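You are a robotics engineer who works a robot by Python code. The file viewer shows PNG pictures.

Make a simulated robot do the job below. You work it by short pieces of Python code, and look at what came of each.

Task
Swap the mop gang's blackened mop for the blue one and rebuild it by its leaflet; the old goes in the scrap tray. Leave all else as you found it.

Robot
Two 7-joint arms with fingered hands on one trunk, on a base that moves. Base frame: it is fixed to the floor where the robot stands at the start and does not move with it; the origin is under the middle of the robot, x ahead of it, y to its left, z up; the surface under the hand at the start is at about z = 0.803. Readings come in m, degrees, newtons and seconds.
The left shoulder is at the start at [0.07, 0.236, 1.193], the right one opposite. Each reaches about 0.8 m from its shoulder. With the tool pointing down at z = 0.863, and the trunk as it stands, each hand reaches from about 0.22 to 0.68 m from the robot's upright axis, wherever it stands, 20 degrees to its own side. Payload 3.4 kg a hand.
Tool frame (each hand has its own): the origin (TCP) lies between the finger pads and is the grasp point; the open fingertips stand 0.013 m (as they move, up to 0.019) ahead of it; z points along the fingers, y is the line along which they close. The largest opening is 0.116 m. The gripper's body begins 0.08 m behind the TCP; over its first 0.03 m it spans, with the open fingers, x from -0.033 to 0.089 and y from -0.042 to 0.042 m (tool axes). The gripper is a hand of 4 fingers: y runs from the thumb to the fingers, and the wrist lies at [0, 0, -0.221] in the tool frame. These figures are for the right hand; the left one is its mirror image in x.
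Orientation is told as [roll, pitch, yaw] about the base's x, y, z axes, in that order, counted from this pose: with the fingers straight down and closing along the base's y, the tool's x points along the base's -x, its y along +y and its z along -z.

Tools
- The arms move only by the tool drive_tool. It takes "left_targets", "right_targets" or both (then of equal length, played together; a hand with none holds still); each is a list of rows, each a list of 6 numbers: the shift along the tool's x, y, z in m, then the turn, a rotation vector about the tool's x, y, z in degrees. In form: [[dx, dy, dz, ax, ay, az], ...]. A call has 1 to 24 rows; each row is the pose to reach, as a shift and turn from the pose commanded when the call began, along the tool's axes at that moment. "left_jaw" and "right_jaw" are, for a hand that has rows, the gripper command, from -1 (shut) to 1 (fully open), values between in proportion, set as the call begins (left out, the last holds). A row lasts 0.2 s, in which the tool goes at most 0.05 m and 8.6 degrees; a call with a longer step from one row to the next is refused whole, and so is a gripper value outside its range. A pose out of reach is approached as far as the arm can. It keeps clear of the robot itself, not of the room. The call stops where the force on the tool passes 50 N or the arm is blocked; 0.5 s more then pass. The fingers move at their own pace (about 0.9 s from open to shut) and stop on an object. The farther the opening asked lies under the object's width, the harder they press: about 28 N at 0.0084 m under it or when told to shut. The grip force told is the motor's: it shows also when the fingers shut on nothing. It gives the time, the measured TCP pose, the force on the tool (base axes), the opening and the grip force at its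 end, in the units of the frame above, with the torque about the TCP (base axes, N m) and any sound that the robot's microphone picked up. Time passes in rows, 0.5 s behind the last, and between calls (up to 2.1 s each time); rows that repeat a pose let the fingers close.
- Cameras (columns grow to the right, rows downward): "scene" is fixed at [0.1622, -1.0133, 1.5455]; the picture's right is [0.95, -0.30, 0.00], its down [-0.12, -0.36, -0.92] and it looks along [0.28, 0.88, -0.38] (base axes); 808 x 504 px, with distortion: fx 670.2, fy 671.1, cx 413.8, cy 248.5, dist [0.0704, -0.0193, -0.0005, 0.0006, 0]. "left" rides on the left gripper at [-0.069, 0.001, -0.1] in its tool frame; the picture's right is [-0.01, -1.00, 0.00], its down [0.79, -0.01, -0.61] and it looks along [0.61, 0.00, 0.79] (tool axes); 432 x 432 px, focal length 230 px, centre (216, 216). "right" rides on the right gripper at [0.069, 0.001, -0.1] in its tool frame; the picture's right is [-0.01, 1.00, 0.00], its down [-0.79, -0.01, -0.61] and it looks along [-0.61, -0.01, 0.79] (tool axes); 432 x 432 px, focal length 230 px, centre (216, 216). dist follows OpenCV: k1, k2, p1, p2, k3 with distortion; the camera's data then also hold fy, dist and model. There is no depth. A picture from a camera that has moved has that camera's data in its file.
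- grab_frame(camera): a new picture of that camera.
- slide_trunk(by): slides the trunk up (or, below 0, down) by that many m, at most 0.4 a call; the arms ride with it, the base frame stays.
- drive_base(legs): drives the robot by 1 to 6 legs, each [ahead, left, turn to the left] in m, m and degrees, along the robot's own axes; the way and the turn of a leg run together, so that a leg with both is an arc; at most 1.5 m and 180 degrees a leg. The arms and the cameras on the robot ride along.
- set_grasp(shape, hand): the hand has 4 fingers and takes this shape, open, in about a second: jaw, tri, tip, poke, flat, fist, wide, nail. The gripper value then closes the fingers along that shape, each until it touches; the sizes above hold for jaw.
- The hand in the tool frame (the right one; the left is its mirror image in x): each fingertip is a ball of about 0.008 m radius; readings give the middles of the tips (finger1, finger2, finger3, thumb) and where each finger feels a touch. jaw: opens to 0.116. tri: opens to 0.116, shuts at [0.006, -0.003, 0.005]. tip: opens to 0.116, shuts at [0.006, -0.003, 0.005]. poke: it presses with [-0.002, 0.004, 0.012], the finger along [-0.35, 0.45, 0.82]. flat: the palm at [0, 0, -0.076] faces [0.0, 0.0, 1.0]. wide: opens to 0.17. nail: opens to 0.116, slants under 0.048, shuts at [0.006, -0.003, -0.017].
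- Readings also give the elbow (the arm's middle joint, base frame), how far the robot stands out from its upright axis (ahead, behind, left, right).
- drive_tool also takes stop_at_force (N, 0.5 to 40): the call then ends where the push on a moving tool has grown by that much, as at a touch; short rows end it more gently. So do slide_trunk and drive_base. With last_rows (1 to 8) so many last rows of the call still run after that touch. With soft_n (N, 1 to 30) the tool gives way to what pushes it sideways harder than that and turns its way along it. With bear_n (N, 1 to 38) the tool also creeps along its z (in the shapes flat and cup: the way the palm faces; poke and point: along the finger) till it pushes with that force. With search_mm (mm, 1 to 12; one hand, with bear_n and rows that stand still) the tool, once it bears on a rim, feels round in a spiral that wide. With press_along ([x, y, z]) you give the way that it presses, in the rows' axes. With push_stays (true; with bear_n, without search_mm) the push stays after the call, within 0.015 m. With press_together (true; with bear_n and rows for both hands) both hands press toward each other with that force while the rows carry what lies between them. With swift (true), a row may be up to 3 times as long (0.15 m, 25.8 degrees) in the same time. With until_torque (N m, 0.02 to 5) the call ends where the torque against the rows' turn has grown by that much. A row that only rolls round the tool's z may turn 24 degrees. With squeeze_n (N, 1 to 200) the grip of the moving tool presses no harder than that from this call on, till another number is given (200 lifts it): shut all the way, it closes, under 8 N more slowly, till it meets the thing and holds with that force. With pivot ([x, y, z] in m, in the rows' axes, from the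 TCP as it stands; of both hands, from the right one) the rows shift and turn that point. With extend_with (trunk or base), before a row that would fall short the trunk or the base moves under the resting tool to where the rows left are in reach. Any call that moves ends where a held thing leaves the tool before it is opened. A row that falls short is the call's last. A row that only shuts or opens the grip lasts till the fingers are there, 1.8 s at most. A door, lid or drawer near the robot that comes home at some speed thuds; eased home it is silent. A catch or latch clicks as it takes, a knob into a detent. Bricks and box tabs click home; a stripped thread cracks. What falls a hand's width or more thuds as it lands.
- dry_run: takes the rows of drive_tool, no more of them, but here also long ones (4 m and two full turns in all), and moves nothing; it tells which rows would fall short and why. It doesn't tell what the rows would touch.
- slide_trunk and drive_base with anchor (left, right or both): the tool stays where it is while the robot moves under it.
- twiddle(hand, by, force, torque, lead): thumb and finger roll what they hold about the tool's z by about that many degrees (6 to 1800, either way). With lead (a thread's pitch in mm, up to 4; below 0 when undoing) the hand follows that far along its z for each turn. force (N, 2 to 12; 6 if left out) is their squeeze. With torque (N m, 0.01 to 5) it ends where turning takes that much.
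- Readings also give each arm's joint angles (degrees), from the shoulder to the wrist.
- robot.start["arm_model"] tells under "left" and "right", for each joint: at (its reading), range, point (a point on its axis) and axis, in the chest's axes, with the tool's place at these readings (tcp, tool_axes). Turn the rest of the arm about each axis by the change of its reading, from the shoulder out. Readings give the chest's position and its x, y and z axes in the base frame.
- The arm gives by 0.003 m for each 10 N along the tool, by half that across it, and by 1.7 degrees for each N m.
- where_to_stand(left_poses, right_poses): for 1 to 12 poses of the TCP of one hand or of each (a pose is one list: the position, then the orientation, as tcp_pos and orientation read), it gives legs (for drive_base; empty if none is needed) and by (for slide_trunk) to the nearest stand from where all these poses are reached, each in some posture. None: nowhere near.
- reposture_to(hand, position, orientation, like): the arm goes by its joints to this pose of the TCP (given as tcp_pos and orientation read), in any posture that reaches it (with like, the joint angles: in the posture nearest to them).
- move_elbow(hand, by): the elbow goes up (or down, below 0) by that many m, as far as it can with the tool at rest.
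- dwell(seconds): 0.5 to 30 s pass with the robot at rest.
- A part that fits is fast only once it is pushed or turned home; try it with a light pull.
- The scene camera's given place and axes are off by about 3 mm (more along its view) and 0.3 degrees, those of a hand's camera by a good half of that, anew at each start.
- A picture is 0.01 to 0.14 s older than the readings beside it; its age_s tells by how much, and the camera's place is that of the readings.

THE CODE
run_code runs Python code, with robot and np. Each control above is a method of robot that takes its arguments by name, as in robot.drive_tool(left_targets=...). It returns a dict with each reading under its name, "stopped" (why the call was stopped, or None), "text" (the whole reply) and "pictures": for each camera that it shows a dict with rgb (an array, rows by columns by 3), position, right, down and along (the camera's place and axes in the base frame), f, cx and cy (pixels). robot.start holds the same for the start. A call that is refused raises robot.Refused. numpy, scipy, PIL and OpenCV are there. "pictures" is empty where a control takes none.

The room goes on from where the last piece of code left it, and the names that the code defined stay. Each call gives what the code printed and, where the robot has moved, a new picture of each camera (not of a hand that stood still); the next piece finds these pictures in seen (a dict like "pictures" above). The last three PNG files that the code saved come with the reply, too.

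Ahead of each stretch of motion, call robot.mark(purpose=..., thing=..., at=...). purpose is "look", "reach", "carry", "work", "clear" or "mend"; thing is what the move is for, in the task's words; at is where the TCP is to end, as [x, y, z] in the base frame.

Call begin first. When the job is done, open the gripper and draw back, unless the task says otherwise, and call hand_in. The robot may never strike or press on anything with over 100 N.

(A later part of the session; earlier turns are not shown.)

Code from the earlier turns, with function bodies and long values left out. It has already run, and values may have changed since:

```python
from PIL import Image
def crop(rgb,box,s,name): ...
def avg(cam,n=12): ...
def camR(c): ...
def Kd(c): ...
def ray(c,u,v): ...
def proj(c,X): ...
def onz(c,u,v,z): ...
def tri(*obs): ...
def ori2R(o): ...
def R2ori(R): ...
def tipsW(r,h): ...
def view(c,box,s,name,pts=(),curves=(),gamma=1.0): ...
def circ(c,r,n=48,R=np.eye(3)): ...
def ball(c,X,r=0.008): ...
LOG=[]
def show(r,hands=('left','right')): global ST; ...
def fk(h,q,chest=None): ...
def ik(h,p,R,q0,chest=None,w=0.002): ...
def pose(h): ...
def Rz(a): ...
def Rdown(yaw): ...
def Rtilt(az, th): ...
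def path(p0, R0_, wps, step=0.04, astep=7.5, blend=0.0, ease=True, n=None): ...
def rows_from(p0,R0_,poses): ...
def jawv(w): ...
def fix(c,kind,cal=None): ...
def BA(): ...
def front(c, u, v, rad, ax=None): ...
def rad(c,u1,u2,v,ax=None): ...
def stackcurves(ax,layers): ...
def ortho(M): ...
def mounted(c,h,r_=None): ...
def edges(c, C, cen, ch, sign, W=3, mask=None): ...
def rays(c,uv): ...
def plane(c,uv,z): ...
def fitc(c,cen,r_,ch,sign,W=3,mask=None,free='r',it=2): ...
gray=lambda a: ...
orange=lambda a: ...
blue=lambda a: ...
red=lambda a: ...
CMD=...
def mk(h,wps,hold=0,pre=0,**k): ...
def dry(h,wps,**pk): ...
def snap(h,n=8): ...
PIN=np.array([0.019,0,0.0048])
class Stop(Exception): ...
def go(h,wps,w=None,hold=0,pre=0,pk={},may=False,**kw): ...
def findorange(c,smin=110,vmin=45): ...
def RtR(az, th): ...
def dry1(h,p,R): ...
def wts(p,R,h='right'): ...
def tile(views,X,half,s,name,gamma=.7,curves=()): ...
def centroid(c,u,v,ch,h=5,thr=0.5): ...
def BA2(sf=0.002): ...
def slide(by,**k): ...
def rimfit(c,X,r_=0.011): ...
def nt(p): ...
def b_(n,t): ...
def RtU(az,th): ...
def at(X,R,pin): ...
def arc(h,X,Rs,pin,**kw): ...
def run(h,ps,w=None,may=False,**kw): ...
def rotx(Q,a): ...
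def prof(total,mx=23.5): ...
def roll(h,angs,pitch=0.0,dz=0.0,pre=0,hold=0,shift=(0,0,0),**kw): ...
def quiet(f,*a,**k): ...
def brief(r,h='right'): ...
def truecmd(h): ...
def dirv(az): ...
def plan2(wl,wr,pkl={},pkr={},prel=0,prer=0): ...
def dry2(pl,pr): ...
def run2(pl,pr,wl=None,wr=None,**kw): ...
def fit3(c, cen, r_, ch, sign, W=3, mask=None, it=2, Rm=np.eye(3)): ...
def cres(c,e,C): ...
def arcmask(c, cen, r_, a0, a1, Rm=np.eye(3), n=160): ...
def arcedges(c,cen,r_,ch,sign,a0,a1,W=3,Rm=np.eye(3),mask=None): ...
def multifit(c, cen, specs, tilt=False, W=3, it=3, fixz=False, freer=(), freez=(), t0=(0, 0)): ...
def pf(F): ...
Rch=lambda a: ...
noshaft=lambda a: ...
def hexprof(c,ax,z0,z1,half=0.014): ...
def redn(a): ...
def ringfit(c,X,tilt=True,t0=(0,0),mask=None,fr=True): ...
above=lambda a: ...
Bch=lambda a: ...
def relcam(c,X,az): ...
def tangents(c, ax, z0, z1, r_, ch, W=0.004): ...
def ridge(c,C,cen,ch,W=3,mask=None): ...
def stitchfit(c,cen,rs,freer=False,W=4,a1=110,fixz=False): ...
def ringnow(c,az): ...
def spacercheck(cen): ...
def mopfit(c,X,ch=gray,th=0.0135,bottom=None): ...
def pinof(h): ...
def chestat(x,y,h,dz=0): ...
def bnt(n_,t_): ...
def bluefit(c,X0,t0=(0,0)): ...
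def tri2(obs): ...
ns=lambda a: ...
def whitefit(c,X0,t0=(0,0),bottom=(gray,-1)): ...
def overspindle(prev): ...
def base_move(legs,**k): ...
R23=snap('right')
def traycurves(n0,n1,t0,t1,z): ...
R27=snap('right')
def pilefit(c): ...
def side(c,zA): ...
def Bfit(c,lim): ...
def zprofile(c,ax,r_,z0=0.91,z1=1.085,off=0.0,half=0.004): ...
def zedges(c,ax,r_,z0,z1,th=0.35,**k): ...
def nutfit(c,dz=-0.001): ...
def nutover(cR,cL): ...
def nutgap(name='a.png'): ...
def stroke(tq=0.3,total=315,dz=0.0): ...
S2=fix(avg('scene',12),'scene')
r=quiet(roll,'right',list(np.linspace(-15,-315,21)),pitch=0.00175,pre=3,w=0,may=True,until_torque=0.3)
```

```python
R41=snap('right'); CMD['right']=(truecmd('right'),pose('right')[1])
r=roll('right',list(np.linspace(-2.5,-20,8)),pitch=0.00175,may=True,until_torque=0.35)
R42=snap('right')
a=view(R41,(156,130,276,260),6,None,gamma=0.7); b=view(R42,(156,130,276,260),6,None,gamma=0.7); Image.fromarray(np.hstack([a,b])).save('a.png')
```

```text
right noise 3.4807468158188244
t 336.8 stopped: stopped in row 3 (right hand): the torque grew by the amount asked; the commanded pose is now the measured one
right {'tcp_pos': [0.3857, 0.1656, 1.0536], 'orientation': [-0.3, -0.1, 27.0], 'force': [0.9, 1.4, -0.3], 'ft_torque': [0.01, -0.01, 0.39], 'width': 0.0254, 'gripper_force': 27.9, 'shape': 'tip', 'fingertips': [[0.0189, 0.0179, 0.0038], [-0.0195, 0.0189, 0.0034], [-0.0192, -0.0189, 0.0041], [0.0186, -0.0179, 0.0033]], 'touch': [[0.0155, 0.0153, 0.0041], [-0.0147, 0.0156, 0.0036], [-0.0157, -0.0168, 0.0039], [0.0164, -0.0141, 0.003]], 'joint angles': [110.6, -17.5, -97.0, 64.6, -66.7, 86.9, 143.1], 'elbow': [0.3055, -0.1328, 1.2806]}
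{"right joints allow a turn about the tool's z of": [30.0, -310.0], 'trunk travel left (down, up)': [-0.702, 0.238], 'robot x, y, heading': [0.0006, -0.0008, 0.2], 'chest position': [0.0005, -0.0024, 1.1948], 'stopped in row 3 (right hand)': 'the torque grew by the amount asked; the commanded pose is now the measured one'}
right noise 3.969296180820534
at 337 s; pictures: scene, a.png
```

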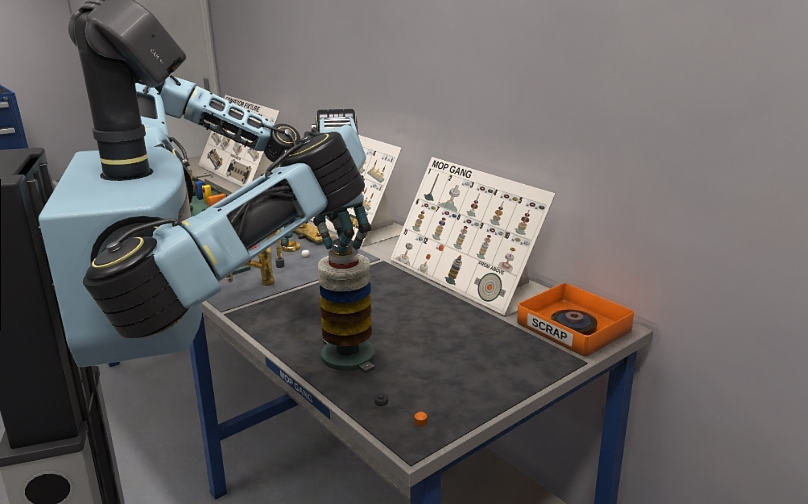

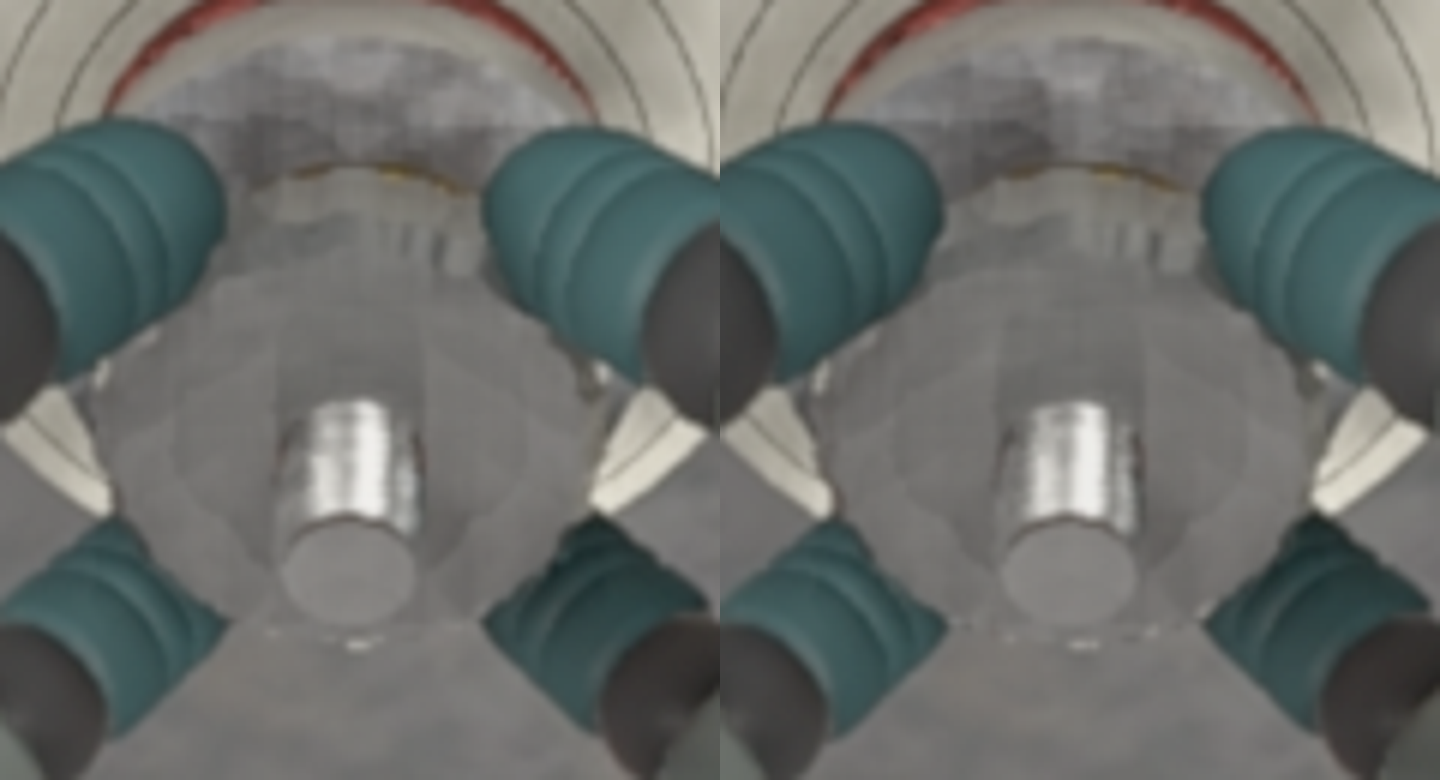

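```python
for r in LOG:
    if 'right_tcp_pos' in r and r['clock']<68:
        print(r['clock'],r['right_tcp_pos'],np.round(r['right_orientation']).tolist(),'F',r['right_force'],'w',r['right_width'],r['right_gripper_force'],r['right_shape'],[None if t is None else np.round(np.array(t)*1000).tolist() for t in r.get('right_touch',[])],r.get('heard'),(r['stopped'] or '')[:60])
C0=fitc(R27,[0.461,-0.092,0.822],0.0105,orange,-1,W=6,free='r',mask=lambda a:a[1]<214); print(C0)
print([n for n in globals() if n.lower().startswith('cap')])
```

```text
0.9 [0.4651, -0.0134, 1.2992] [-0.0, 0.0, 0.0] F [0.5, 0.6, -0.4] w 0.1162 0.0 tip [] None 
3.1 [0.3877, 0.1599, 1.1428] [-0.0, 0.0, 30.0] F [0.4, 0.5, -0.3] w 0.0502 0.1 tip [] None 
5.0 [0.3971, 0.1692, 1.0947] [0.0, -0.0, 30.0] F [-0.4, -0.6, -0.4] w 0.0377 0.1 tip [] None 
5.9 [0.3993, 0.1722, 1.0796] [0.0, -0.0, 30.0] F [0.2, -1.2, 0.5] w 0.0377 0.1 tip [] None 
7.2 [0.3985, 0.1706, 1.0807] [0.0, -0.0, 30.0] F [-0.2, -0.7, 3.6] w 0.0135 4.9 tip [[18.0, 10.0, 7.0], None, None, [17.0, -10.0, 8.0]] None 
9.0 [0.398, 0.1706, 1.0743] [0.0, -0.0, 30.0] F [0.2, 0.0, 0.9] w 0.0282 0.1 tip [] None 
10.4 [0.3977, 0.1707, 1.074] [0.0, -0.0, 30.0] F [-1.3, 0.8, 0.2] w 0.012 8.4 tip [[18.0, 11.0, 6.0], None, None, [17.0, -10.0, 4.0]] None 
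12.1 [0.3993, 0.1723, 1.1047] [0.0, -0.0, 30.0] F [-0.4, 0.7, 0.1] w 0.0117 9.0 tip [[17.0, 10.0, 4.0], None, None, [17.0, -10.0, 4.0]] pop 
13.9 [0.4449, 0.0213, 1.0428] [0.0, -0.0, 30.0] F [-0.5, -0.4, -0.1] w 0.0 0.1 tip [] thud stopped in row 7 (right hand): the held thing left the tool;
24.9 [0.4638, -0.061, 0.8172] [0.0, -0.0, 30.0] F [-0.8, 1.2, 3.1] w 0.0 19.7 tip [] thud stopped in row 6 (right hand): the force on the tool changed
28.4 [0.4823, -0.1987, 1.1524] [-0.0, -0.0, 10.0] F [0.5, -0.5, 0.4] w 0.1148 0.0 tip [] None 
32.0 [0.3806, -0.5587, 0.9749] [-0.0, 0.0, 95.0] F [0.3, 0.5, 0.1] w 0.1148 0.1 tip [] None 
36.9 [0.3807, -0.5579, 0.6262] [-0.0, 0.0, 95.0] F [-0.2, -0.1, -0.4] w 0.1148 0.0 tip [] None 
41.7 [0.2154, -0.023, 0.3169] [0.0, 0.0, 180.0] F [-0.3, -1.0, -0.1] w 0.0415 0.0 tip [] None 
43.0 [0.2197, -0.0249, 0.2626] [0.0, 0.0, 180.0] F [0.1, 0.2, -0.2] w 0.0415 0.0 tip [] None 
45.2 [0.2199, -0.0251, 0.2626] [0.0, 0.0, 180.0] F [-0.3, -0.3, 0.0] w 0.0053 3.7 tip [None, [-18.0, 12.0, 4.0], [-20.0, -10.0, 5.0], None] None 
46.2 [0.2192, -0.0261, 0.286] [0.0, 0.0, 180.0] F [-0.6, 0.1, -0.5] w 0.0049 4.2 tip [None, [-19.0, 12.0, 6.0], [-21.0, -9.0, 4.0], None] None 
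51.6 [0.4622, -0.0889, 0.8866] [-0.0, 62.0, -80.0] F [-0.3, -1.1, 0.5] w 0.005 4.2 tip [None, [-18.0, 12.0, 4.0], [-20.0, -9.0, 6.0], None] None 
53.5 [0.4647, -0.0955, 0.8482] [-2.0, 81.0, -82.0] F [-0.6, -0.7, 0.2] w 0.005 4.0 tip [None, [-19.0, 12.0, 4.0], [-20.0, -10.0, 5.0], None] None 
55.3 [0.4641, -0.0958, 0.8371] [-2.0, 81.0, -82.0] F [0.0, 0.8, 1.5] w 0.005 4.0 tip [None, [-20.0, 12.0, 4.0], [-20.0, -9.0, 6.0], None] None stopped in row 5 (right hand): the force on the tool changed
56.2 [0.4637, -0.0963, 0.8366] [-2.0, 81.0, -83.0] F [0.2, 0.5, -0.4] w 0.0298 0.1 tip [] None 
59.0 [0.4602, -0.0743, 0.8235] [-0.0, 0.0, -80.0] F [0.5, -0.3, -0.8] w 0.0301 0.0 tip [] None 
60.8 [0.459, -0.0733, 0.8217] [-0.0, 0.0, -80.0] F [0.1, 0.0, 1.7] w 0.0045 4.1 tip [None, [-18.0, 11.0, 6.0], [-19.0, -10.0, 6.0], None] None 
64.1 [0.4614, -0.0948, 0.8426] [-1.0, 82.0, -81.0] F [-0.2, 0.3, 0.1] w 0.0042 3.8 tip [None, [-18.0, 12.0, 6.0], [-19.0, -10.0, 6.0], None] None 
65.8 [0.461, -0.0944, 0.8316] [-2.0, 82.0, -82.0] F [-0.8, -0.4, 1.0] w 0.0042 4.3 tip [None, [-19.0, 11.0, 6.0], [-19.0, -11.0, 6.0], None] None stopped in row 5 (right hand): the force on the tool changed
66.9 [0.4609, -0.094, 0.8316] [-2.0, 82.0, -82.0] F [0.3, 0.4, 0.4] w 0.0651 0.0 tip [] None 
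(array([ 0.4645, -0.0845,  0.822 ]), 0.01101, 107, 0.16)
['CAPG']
at 337 s; pictures: none, as the robot has not moved
```

```python
uv=centroid(S2,np.array([421,418]),orange) if False else None
QC=Rdown(27); p=truecmd('right'); CMD['right']=(p,QC)
CP=np.array([0.4625,-0.089]); pe,_=at([*CP,0.848],QC,PIN)
robot.mark(purpose='reach',thing='orange cap',at=[float(pe[0]),float(pe[1]),0.821])
wps=[(p+[0,0,0.05],QC),(p+[0.04,-0.10,0.05],QC),(pe+[0,0,0.06],QC),(pe,QC)]
rows,_=mk('right',wps,pre=2,step=0.04,blend=0.55); t=robot.dry_run(right_targets=rows)['text']; print(t[:60]); assert t.startswith('every row')
r=go('right',wps,w=0.040,pre=2,pk=dict(step=0.04,blend=0.55))
R43=snap('right'); L45=snap('left')
a=view(R43,(146,60,286,220),5,None); b=view(L45,(164,170,264,270),8,None,gamma=0.8)
Image.fromarray(np.hstack([a,b])).save('a.png')
```

```text
every row is in reach
right fingertips at the last pose, as 
15 rows
t 340.9 stopped: None
right {'tcp_pos': [0.478, -0.0819, 0.8524], 'orientation': [-0.1, 0.1, 26.2], 'force': [-0.2, -0.3, -0.4], 'ft_torque': [0.02, -0.03, 0.01], 'width': 0.0411, 'gripper_force': 0.0, 'shape': 'tip', 'fingertips': [[0.0189, 0.0281, 0.0039], [-0.0195, 0.0288, 0.0054], [-0.0192, -0.0286, 0.0036], [0.0187, -0.0278, 0.0056]], 'joint angles': [91.8, 22.5, -113.7, 87.9, -87.4, 67.2, 128.3], 'elbow': [0.3274, -0.3218, 1.1942]}
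{"right joints allow a turn about the tool's z of": [40.0, -300.0], 'trunk travel left (down, up)': [-0.702, 0.238], 'robot x, y, heading': [0.0006, -0.0008, 0.2], 'chest position': [-0.0018, -0.0039, 1.1949]}
  off command, mm [-1.4 -1.5 -0.4]
right noise 3.5668598200017883
left noise 3.199096585408966
at 341 s; pictures: scene, right, a.png
```

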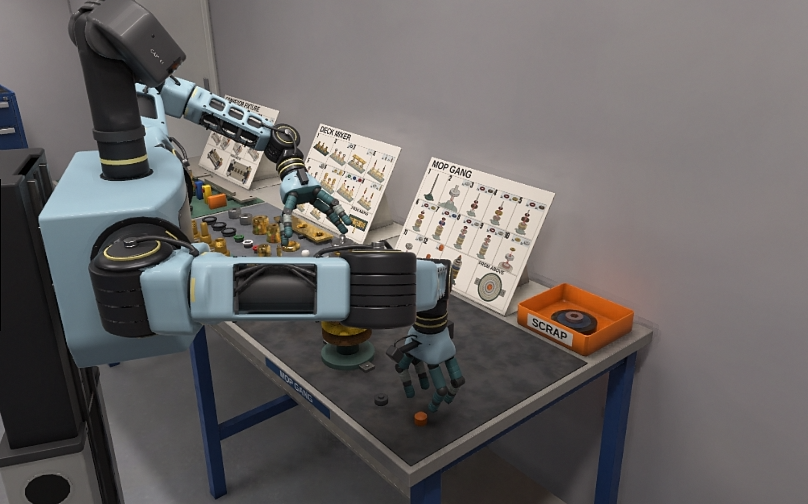

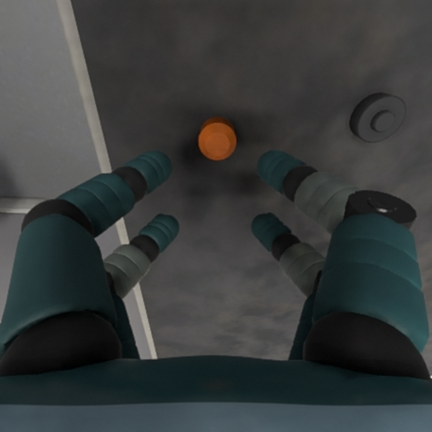

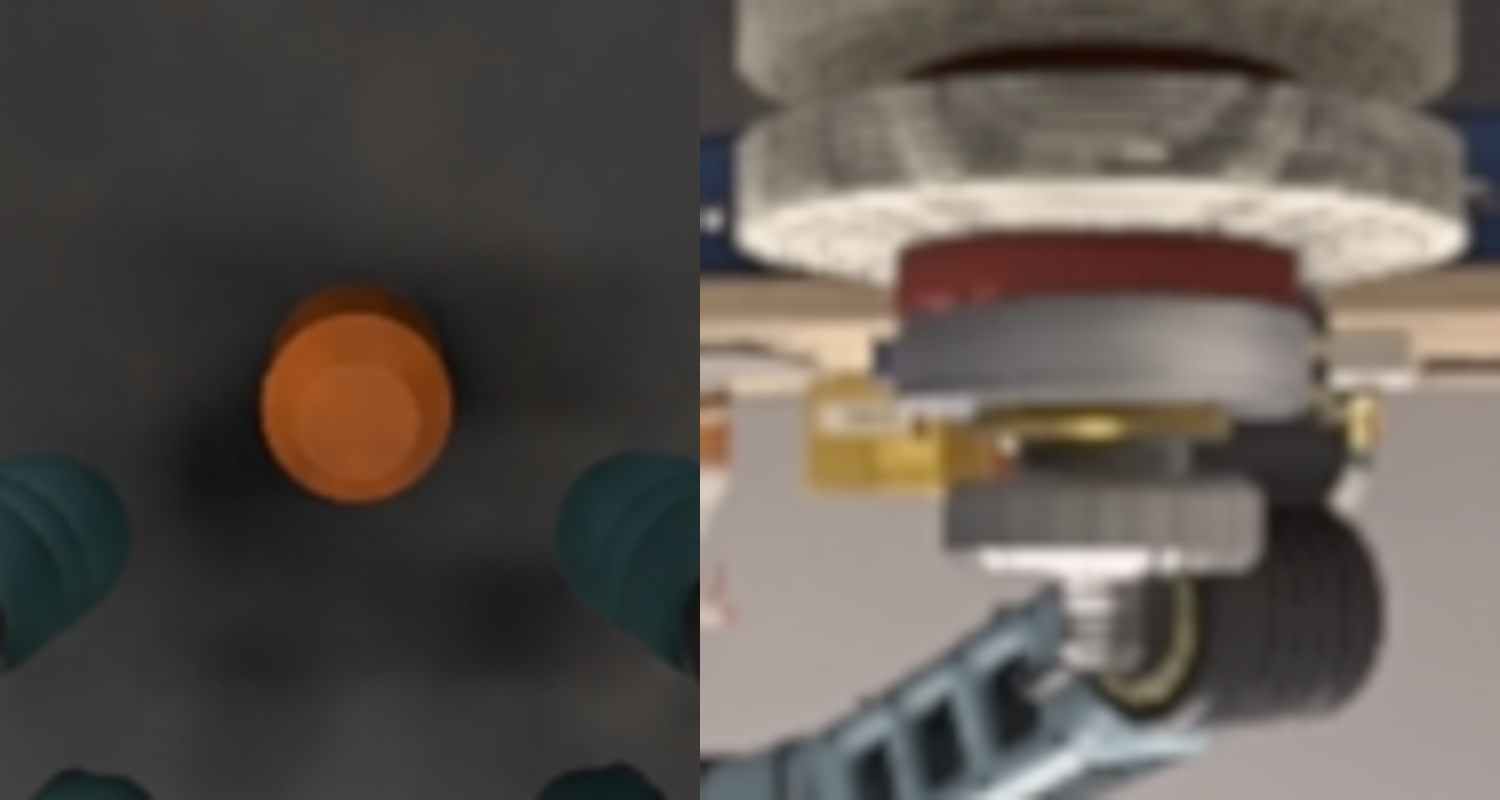

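```python
def capfit(c,X,zb=0.8045,r_=0.011):
    sp=[[r_,0,Rch,-1,0,180,None],[r_,zb-X[2],Rch,-1,0,55,None]]
    F=multifit(c,X,sp,W=4,freez=(1,)); return F
X0=plane(R43,np.array([[146+357/5,60+408/5]]),0.820)[0]; print(X0)
F=capfit(R43,X0); pf(F)
k=(0.8045-R43['position'][2])/(F['cen'][2]+F['dz'][1]-R43['position'][2]); print('scaled to mat',(R43['position']+k*(F['cen']-R43['position'])).round(4),0.011*k)
Xs=tri2([(R43,proj(R43,F['cen'])[0]),(R27,proj(R27,C0[0])[0])]); print('two views',Xs.round(4))
print('pin',pinof('right').round(4))
view(R43,(186,105,246,175),14,'a.png',curves=F['curves'])
for nm in ('M26','M27','M25'):
    if nm in globals(): print(nm,globals()[nm]['position'].round(3))
```

```text
[ 0.4579 -0.0898  0.82  ]
{'cen': array([ 0.4593, -0.0891,  0.8169]), 'tilt': array([0., 0.]), 'r': array([0.011, 0.011]), 'dz': array([ 0.    , -0.0119]), 'n': [160, 49], 'med': 0.1}
scaled to mat [ 0.4595 -0.089   0.8164] 0.011038037126496435
two views [ 0.4601 -0.089   0.815 ]
pin [ 0.4611 -0.0901  0.8477]
M26 [0.45  0.152 1.153]
M27 [0.33  0.198 1.154]
M25 [0.451 0.152 1.154]
at 341 s; pictures: a.png
```

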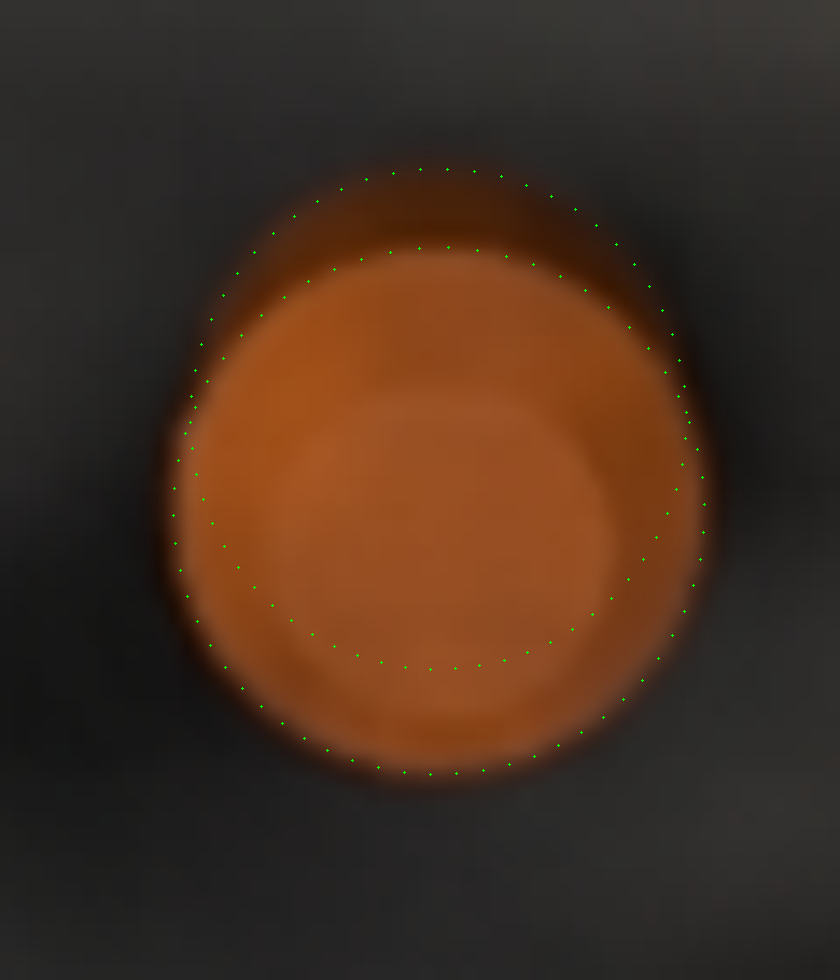

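```python
p,Q=CMD['right']; d=np.array([-0.0014,0.0011,0])
r=run('right',[(p+d*f+[0,0,-z],Q) for f,z in ((0.6,0.012),(1,0.025),(1,0.031),(1,0.0328))],w=0.030)
R44=snap('right'); F=capfit(R44,np.array([0.4595,-0.089,0.8165])); pf(F)
p,Q=R44['tcp']; print('shoulder in tool',(Q.T@(F['cen']-p)*1000).round(1),'pin',pinof('right').round(4))
view(R44,(156,110,276,230),8,'a.png',curves=F['curves'])
```

```text
4 rows
t 342.3 stopped: None
right {'tcp_pos': [0.4753, -0.0825, 0.8195], 'orientation': [-0.2, 0.1, 26.2], 'force': [-0.2, -0.7, -0.1], 'ft_torque': [-0.03, 0.01, -0.01], 'width': 0.0291, 'gripper_force': 0.1, 'shape': 'tip', 'fingertips': [[0.0194, 0.0231, 0.005], [-0.0197, 0.0229, 0.0051], [-0.0192, -0.0231, 0.0049], [0.0186, -0.0233, 0.0053]], 'joint angles': [88.2, 21.2, -115.3, 85.8, -90.0, 64.0, 128.7], 'elbow': [0.3322, -0.3142, 1.1739]}
{"right joints allow a turn about the tool's z of": [40.0, -300.0], 'trunk travel left (down, up)': [-0.702, 0.238], 'robot x, y, heading': [0.0006, -0.0008, 0.2], 'chest position': [-0.0017, -0.0039, 1.1949]}
  off command, mm [-2.7 -3.2 -0.5]
right noise 3.1146909280263997
{'cen': array([ 0.4605, -0.0896,  0.8169]), 'tilt': array([0., 0.]), 'r': array([0.011, 0.011]), 'dz': array([ 0.    , -0.0126]), 'n': [160, 49], 'med': 0.1}
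shoulder in tool [16.5  0.2  2.6] pin [ 0.4583 -0.091   0.8144]
at 342 s; pictures: scene, right, a.png
```

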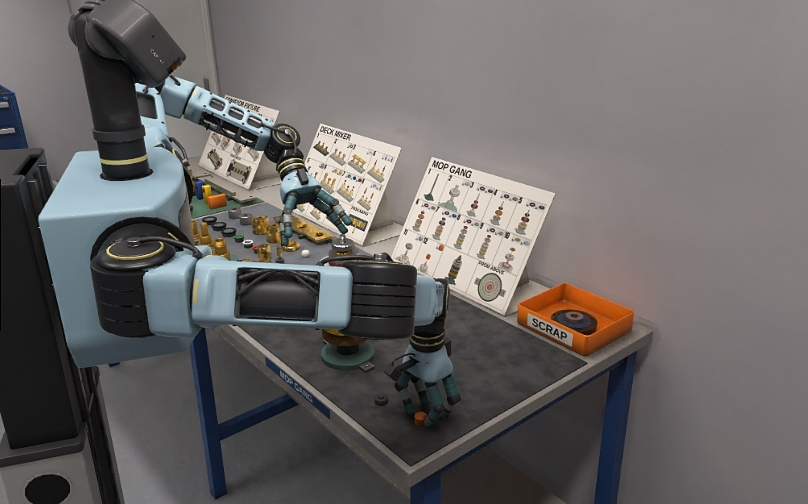

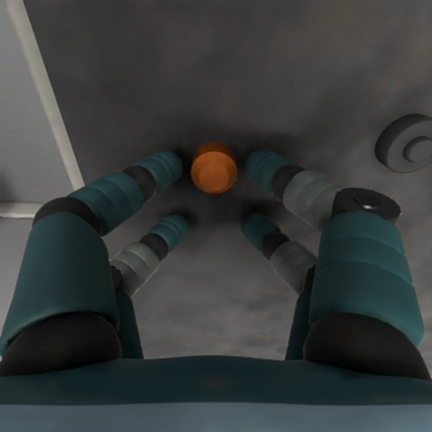

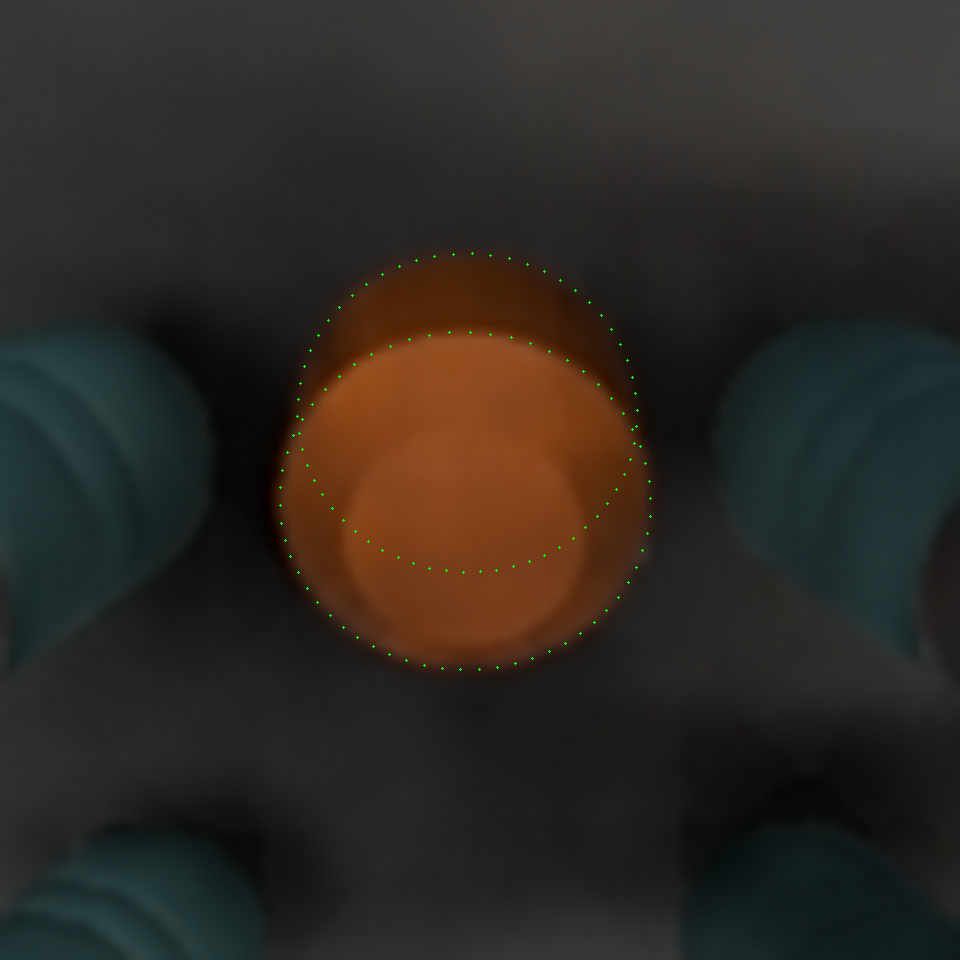

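```python
p,Q=CMD['right']; d=Q@np.array([-0.0024,0.0002,0.0008])
r=run('right',[(p+d,Q)]*2,w=0.025)
R45=snap('right'); F=capfit(R45,F['cen']); pf(F)
p,Q=R45['tcp']; print('shoulder in tool',(Q.T@(F['cen']-p)*1000).round(1),'pin',pinof('right').round(4))
```

```text
2 rows
t 343.4 stopped: None
right {'tcp_pos': [0.4756, -0.0787, 0.8201], 'orientation': [-0.2, 0.1, 26.2], 'force': [0.1, -0.4, 0.7], 'ft_torque': [-0.01, 0.02, -0.01], 'width': 0.0258, 'gripper_force': 0.1, 'shape': 'tip', 'fingertips': [[0.0191, 0.0223, 0.005], [-0.0195, 0.0208, 0.0038], [-0.0192, -0.0209, 0.0039], [0.0196, -0.0211, 0.0052]], 'joint angles': [88.1, 20.7, -115.2, 85.0, -89.8, 64.1, 128.4], 'elbow': [0.3303, -0.3125, 1.1751]}
{"right joints allow a turn about the tool's z of": [40.0, -300.0], 'trunk travel left (down, up)': [-0.702, 0.238], 'robot x, y, heading': [0.0006, -0.0008, 0.2], 'chest position': [-0.0017, -0.0039, 1.1949]}
  off command, mm [-4.5 -0.7  0.9]
right noise 2.649563012490393
{'cen': array([ 0.4608, -0.0866,  0.8174]), 'tilt': array([0., 0.]), 'r': array([0.011, 0.011]), 'dz': array([ 0.    , -0.0126]), 'n': [160, 49], 'med': 0.08}
shoulder in tool [16.7 -0.6  2.7] pin [ 0.458  -0.0867  0.815 ]
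at 343 s; pictures: scene, right
```

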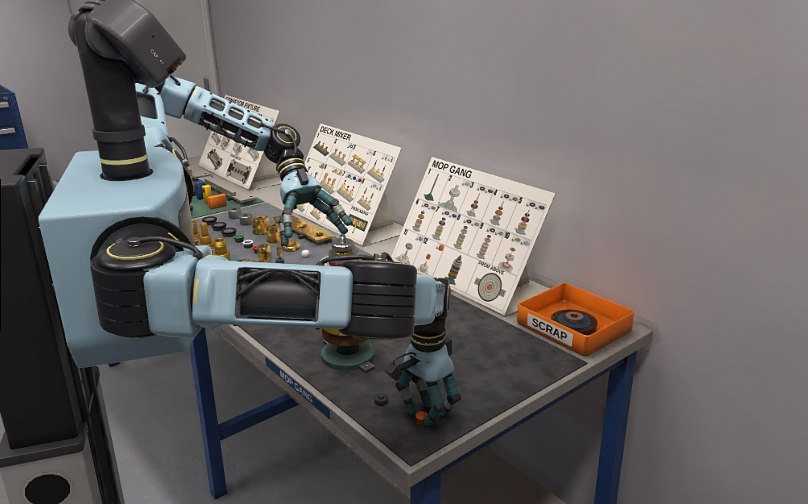

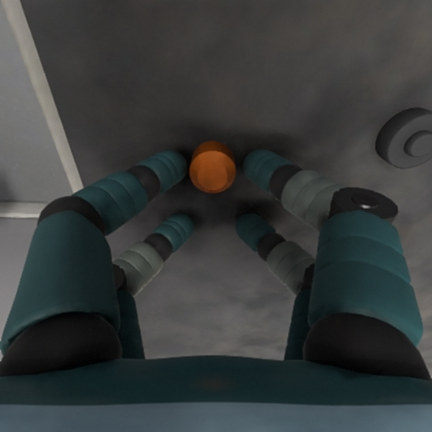

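```python
p,Q=CMD['right']; d=Q@np.array([-0.0020,-0.0005,0.0008])
r=run('right',[(p+d,Q)]*2)
R46=snap('right'); F=capfit(R46,F['cen']); pf(F)
p,Q=R46['tcp']; print('shoulder in tool',(Q.T@(F['cen']-p)*1000).round(1),'pin',pinof('right').round(4))
```

```text
2 rows
t 344.1 stopped: None
right {'tcp_pos': [0.4784, -0.08, 0.8178], 'orientation': [-0.1, 0.1, 26.2], 'force': [-0.1, -0.2, 0.1], 'ft_torque': [0.01, 0.05, 0.01], 'width': 0.0247, 'gripper_force': 0.1, 'shape': 'tip', 'fingertips': [[0.0185, 0.0214, 0.0048], [-0.0195, 0.0208, 0.0038], [-0.0194, -0.0192, 0.0057], [0.0193, -0.0197, 0.0056]], 'joint angles': [87.8, 20.6, -115.1, 84.3, -89.6, 64.1, 127.9], 'elbow': [0.3294, -0.3128, 1.1731]}
{"right joints allow a turn about the tool's z of": [40.0, -300.0], 'trunk travel left (down, up)': [-0.702, 0.238], 'robot x, y, heading': [0.0006, -0.0008, 0.2], 'chest position': [-0.0017, -0.0038, 1.1949]}
  off command, mm [-3.7 -2.5 -0.6]
right noise 3.214018520509803
{'cen': array([ 0.4617, -0.0874,  0.8167]), 'tilt': array([0., 0.]), 'r': array([0.011, 0.011]), 'dz': array([ 0.    , -0.0127]), 'n': [160, 49], 'med': 0.1}
shoulder in tool [18.2  0.7  1.2] pin [ 0.4611 -0.0876  0.8126]
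at 344 s; pictures: scene
```

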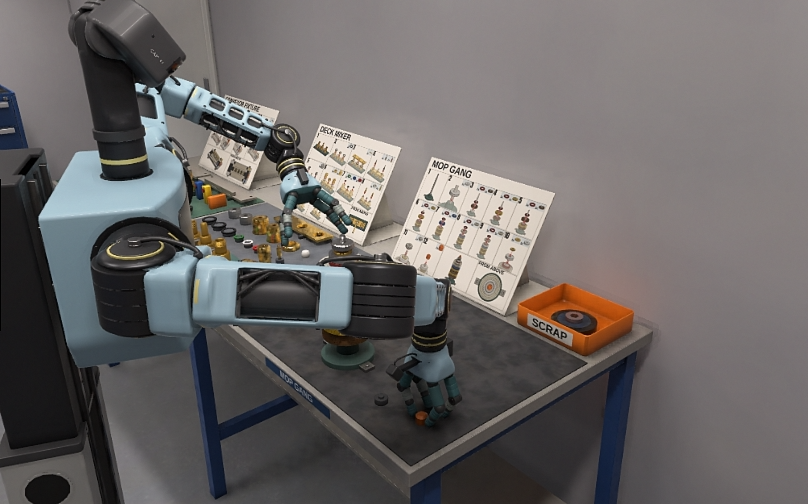

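```python
p,Q=CMD['right']; d=Q@np.array([-0.0005,0,0])
r=run('right',[(p+d,Q)]*7,w=0,squeeze_n=4)
R47=snap('right'); F=capfit(R47,F['cen']); pf(F)
p,Q=R47['tcp']; print('shoulder in tool',(Q.T@(F['cen']-p)*1000).round(1))
view(R47,(156,110,276,230),8,'a.png',curves=F['curves'],gamma=0.8)
```

```text
7 rows
t 346.0 stopped: None
right {'tcp_pos': [0.4787, -0.0801, 0.818], 'orientation': [-0.2, 0.1, 26.2], 'force': [-0.3, 0.5, -0.4], 'mean force': [-0.18, 0.12, 0.12], 'ft_torque': [-0.03, -0.02, 0.01], 'width': 0.0105, 'gripper_force': 4.1, 'shape': 'tip', 'fingertips': [[0.0184, 0.0153, 0.005], [-0.0191, 0.0058, 0.004], [-0.0188, -0.0066, 0.0037], [0.0187, -0.0172, 0.0044]], 'touch': [[0.018, 0.0104, 0.006], None, None, [0.0174, -0.011, 0.005]], 'joint angles': [87.9, 20.6, -115.1, 84.3, -89.7, 64.1, 127.9], 'elbow': [0.3294, -0.3128, 1.1731]}
{"right joints allow a turn about the tool's z of": [40.0, -300.0], 'trunk travel left (down, up)': [-0.702, 0.238], 'robot x, y, heading': [0.0006, -0.0008, 0.2], 'chest position': [-0.0018, -0.0038, 1.1949]}
  off command, mm [-3.8 -2.8 -0.4]
right noise 3.096385641705962
{'cen': array([ 0.4627, -0.0885,  0.8162]), 'tilt': array([0., 0.]), 'r': array([0.011, 0.011]), 'dz': array([ 0.    , -0.0128]), 'n': [160, 49], 'med': 0.1}
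shoulder in tool [18.1 -0.5  1.8]
at 346 s; pictures: scene, right, a.png
```

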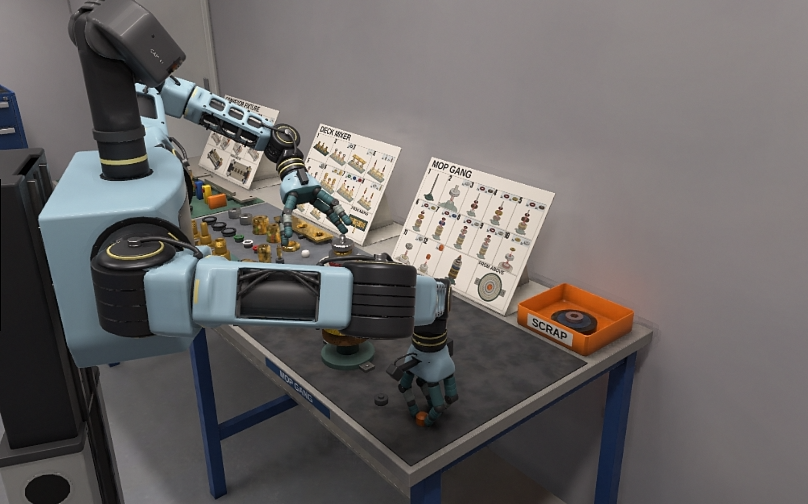

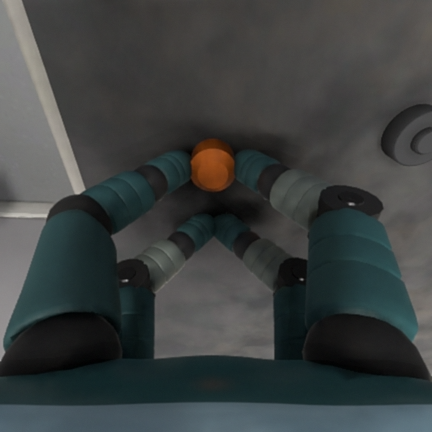

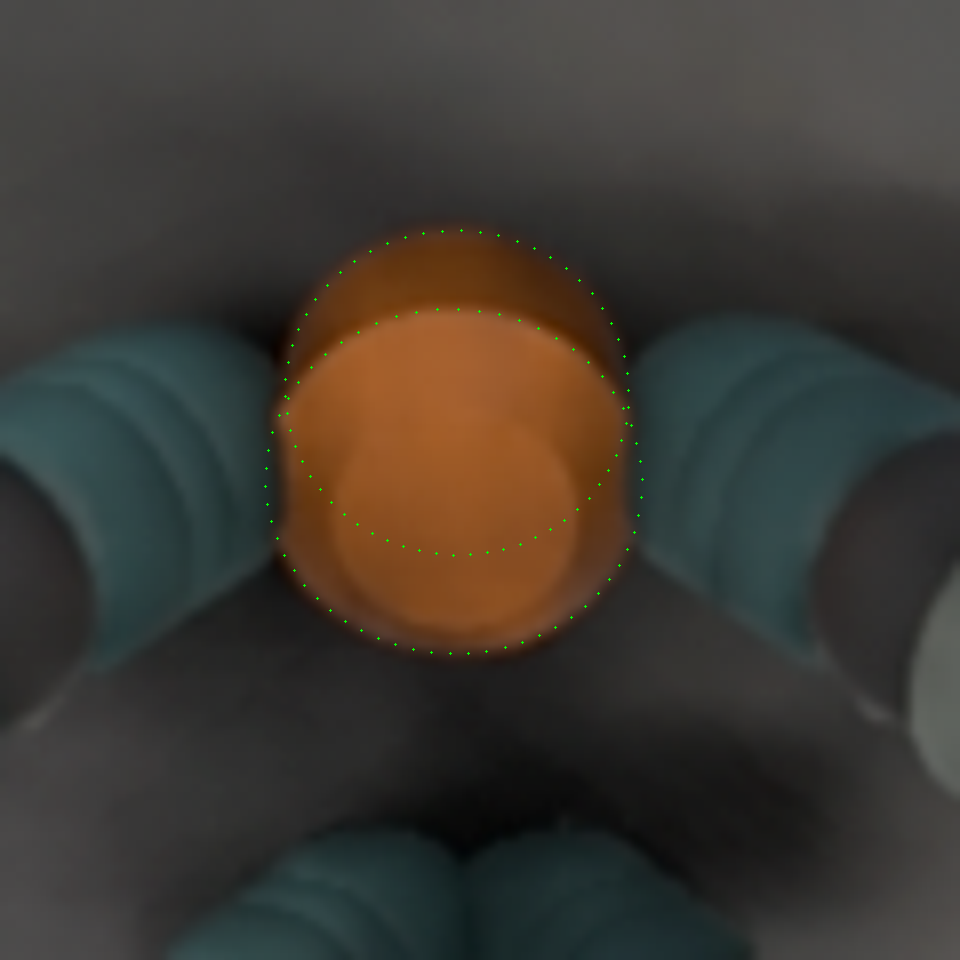

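```python
CAPT=R47['tcp'][1].T@(F['cen']-R47['tcp'][0])
robot.mark(purpose='carry',thing='orange cap onto the spindle tip',at=[0.402,0.173,1.075])
p,Q=CMD['right']
r=run('right',[(p+[0,0,z],Q) for z in (0.004,0.014,0.03)],may=True)
R48=snap('right'); p,Q=R48['tcp']; F=capfit(R48,p+Q@CAPT,zb=(p+Q@CAPT)[2]-0.0127); pf(F); print('shoulder in tool',(Q.T@(F['cen']-p)*1000).round(1))
a=view(R47,(176,125,256,205),9,None,gamma=0.8); b=view(R48,(176,125,256,205),9,None,gamma=0.8); Image.fromarray(np.hstack([a,b])).save('a.png')
```

```text
3 rows
t 347.1 stopped: None
right {'tcp_pos': [0.4782, -0.0773, 0.8472], 'orientation': [-0.2, 0.0, 26.2], 'force': [0.1, 0.5, -0.2], 'ft_torque': [-0.02, 0.0, 0.0], 'width': 0.0109, 'gripper_force': 4.1, 'shape': 'tip', 'fingertips': [[0.0184, 0.0153, 0.005], [-0.0191, 0.0058, 0.004], [-0.0188, -0.0066, 0.0037], [0.0187, -0.0172, 0.0044]], 'touch': [[0.0183, 0.0092, 0.0056], None, None, [0.0184, -0.0105, 0.0056]], 'joint angles': [92.8, 21.6, -115.2, 87.6, -86.4, 65.9, 128.4], 'elbow': [0.3312, -0.3194, 1.1909]}
{"right joints allow a turn about the tool's z of": [40.0, -300.0], 'trunk travel left (down, up)': [-0.702, 0.238], 'robot x, y, heading': [0.0006, -0.0008, 0.2], 'chest position': [0.0003, -0.0041, 1.1911]}
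  off command, mm [-4.3  0.  -1.2]
right noise 3.673762862894103
{'cen': array([ 0.4623, -0.0856,  0.845 ]), 'tilt': array([0., 0.]), 'r': array([0.011, 0.011]), 'dz': array([ 0.    , -0.0132]), 'n': [160, 49], 'med': 0.2}
shoulder in tool [17.9 -0.5  2.2]
at 347 s; pictures: scene, right, a.png
```

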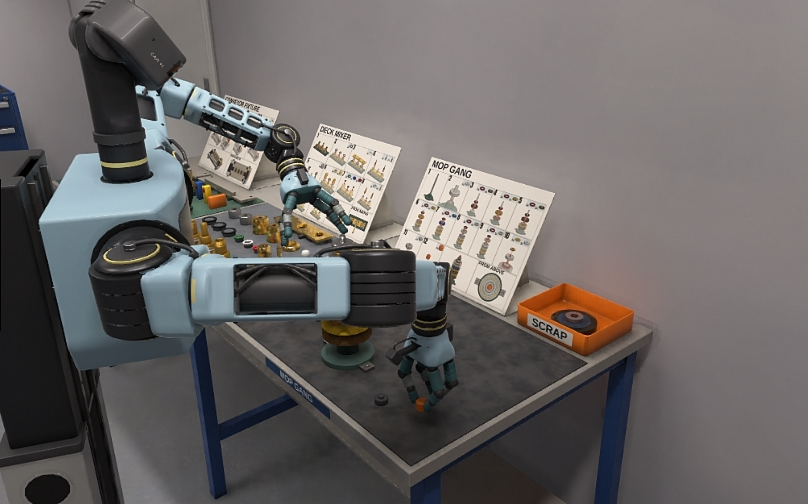

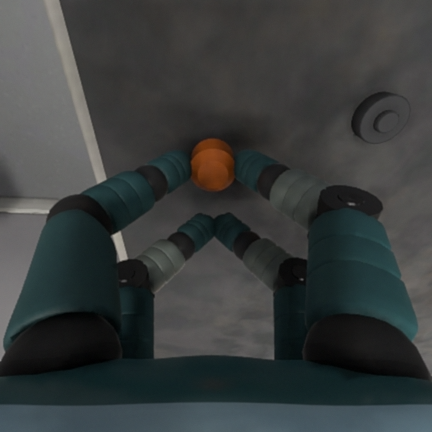

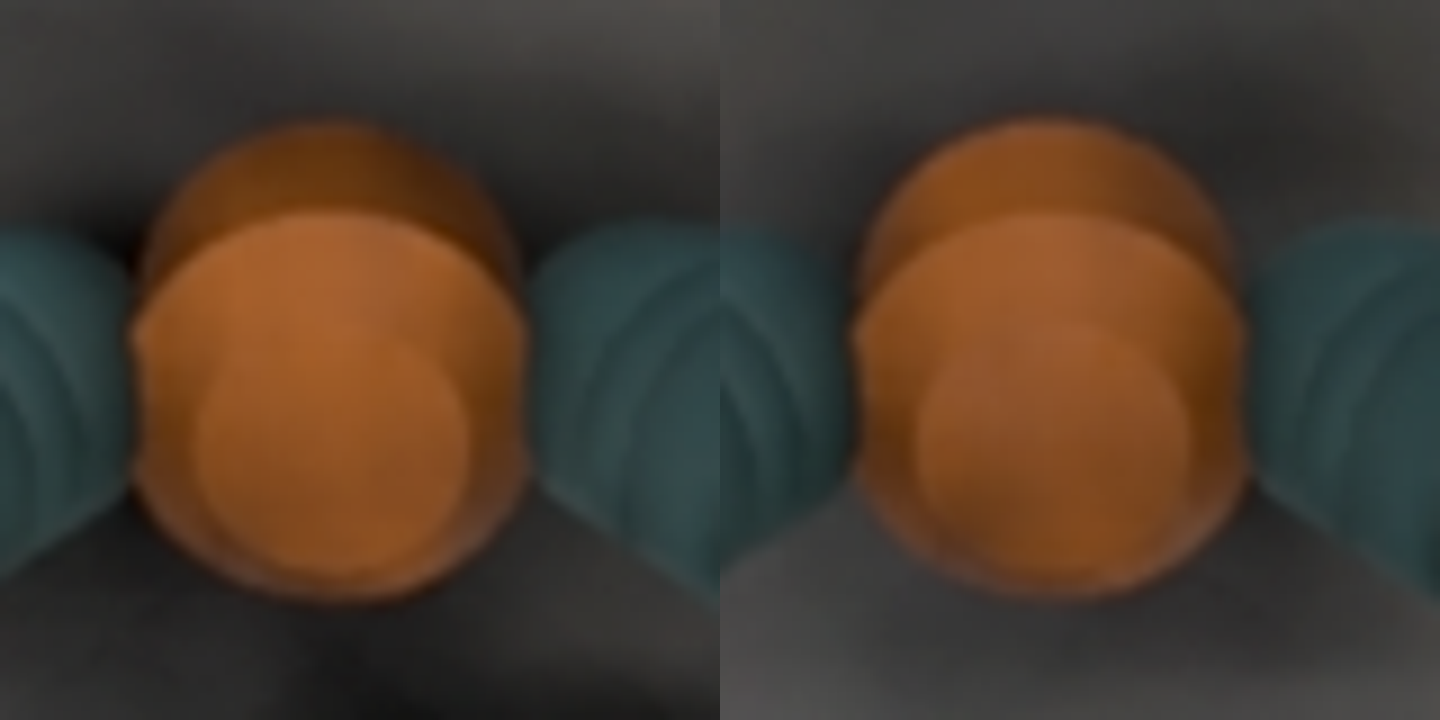

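```python
p0,Q0=CMD['right']; pe,_=at([0.3865,0.1655,1.091],Q0,CAPT)
wps=[(p0+[0,0.06,0.20],Q0),(pe+[0.02,-0.06,0.018],Q0),(pe+[0,0,0.018],Q0),(pe,Q0)]
rows,_=mk('right',wps,step=0.035,blend=0.5); t=robot.dry_run(right_targets=rows)['text']; print(t[:60]); assert t.startswith('every row')
r=go('right',wps,pk=dict(step=0.035,blend=0.5),may=True)
R49=snap('right'); L46=snap('left')
a=view(R49,(126,30,306,230),4,None); b=view(L46,(174,200,254,300),8,None,gamma=0.8)
Image.fromarray(np.hstack([a,b])).save('a.png')
```

```text
right hand would fall short: row 13, 14 (row 13: the arm wou
Traceback (most recent call last):
  File "code162", line 3, in <module>
    rows,_=mk('right',wps,step=0.035,blend=0.5); t=robot.dry_run(right_targets=rows)['text']; print(t[:60]); assert t.startswith('every row')
                                                                                                                    ~~~~~~~~~~~~^^^^^^^^^^^^^
AssertionError
at 347 s; pictures: scene
```

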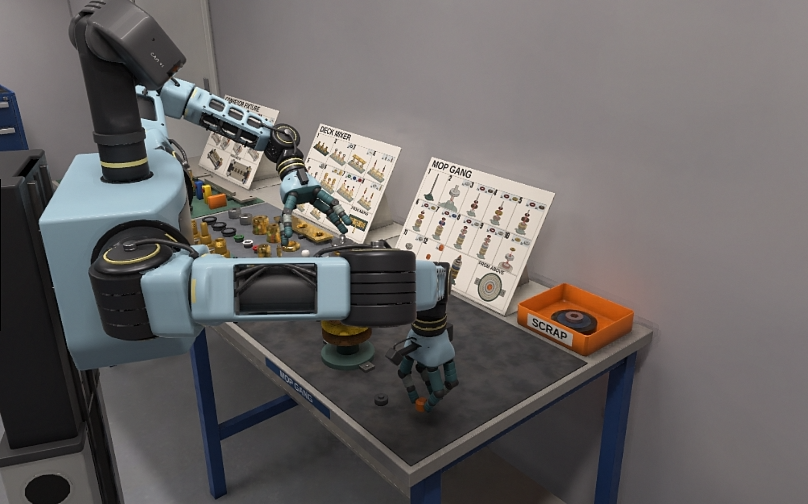

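```python
print(t)
for yaw in (27,40,60,90):
    Qy=Rdown(yaw); pe,_=at([0.3865,0.1655,1.091],Qy,CAPT)
    wps=[(p0+[0,0.06,0.20],Rdown((27+yaw)/2)),(pe+[0.02,-0.06,0.012],Qy),(pe+[0,0,0.012],Qy),(pe,Qy)]
    rows,_=mk('right',wps,step=0.035,blend=0.5); print(yaw,pe.round(3),robot.dry_run(right_targets=rows)['text'][:200])
```

```text
right hand would fall short: row 13, 14 (row 13: the arm would meet the robot's body; short by 0.007 m and 0.0 degrees; the last pose is in reach with the trunk moved by 0.05 m; with extend_with the robot looks for a place from which the rows are in reach)
right fingertips at the last pose, as now bent (base frame): [[0.379, 0.18, 1.088], [0.417, 0.188, 1.089], [0.423, 0.176, 1.089], [0.393, 0.151, 1.088]]
27 [0.402 0.174 1.093] right hand would fall short: row 13, 14 (row 13: the arm would meet the robot's body; short by 0.004 m and 0.0 degrees; the last pose is in reach with the trunk moved by 0.05 m; with extend_with the r
40 [0.4   0.177 1.093] right hand would fall short: row 13, 14 (row 13: the arm would meet the robot's body; short by 0.005 m and 0.0 degrees; the last pose is in reach with the trunk moved by 0.05 m; with extend_with the r
60 [0.395 0.181 1.093] right hand would fall short: row 13, 14 (row 13: the arm would meet the robot's body; short by 0.008 m and 0.0 degrees; the last pose is in reach with the trunk moved by 0.05 m; with extend_with the r
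90 [0.386 0.184 1.093] right hand would fall short: row 14, 15 (row 14: the arm would meet the robot's body; short by 0.009 m and 0.0 degrees; the last pose is in reach with the trunk moved by 0.05 m; with extend_with the r
at 347 s; pictures: scene
```

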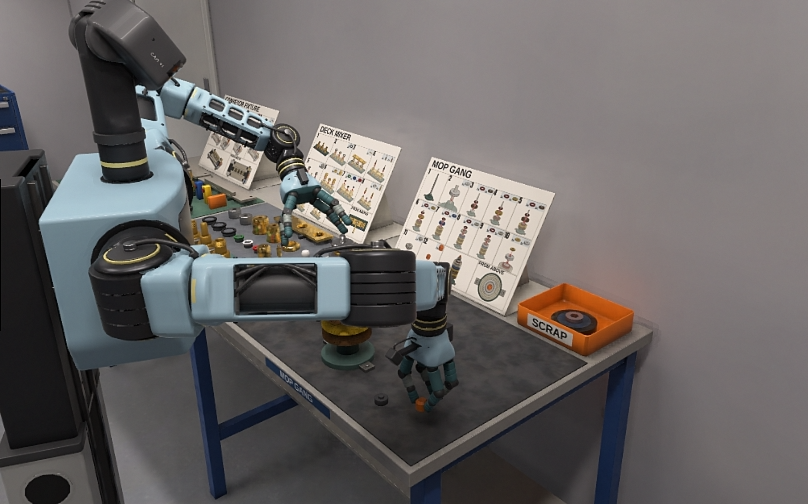

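```python
pe,_=at([0.3865,0.1655,1.091],Q0,CAPT)
for dz in (0.05,0.07):
    e=pe-[0,0,dz]
    wps=[(p0+[0,0.06,0.20-dz],Q0),(e+[0.02,-0.06,0.015],Q0),(e+[0,0,0.015],Q0),(e,Q0),(e+[0.003,0.003,-0.022],Q0)]
    rows,_=mk('right',wps,step=0.035,blend=0.5); print(dz,robot.dry_run(right_targets=rows)['text'][:250])
```

```text
0.05 every row is in reach
right fingertips at the last pose, as now bent (base frame): [[0.382, 0.183, 1.016], [0.42, 0.191, 1.017], [0.426, 0.179, 1.017], [0.397, 0.153, 1.016]]
0.07 every row is in reach
right fingertips at the last pose, as now bent (base frame): [[0.382, 0.183, 0.996], [0.421, 0.191, 0.997], [0.426, 0.179, 0.997], [0.397, 0.153, 0.996]]
at 347 s; pictures: scene
```

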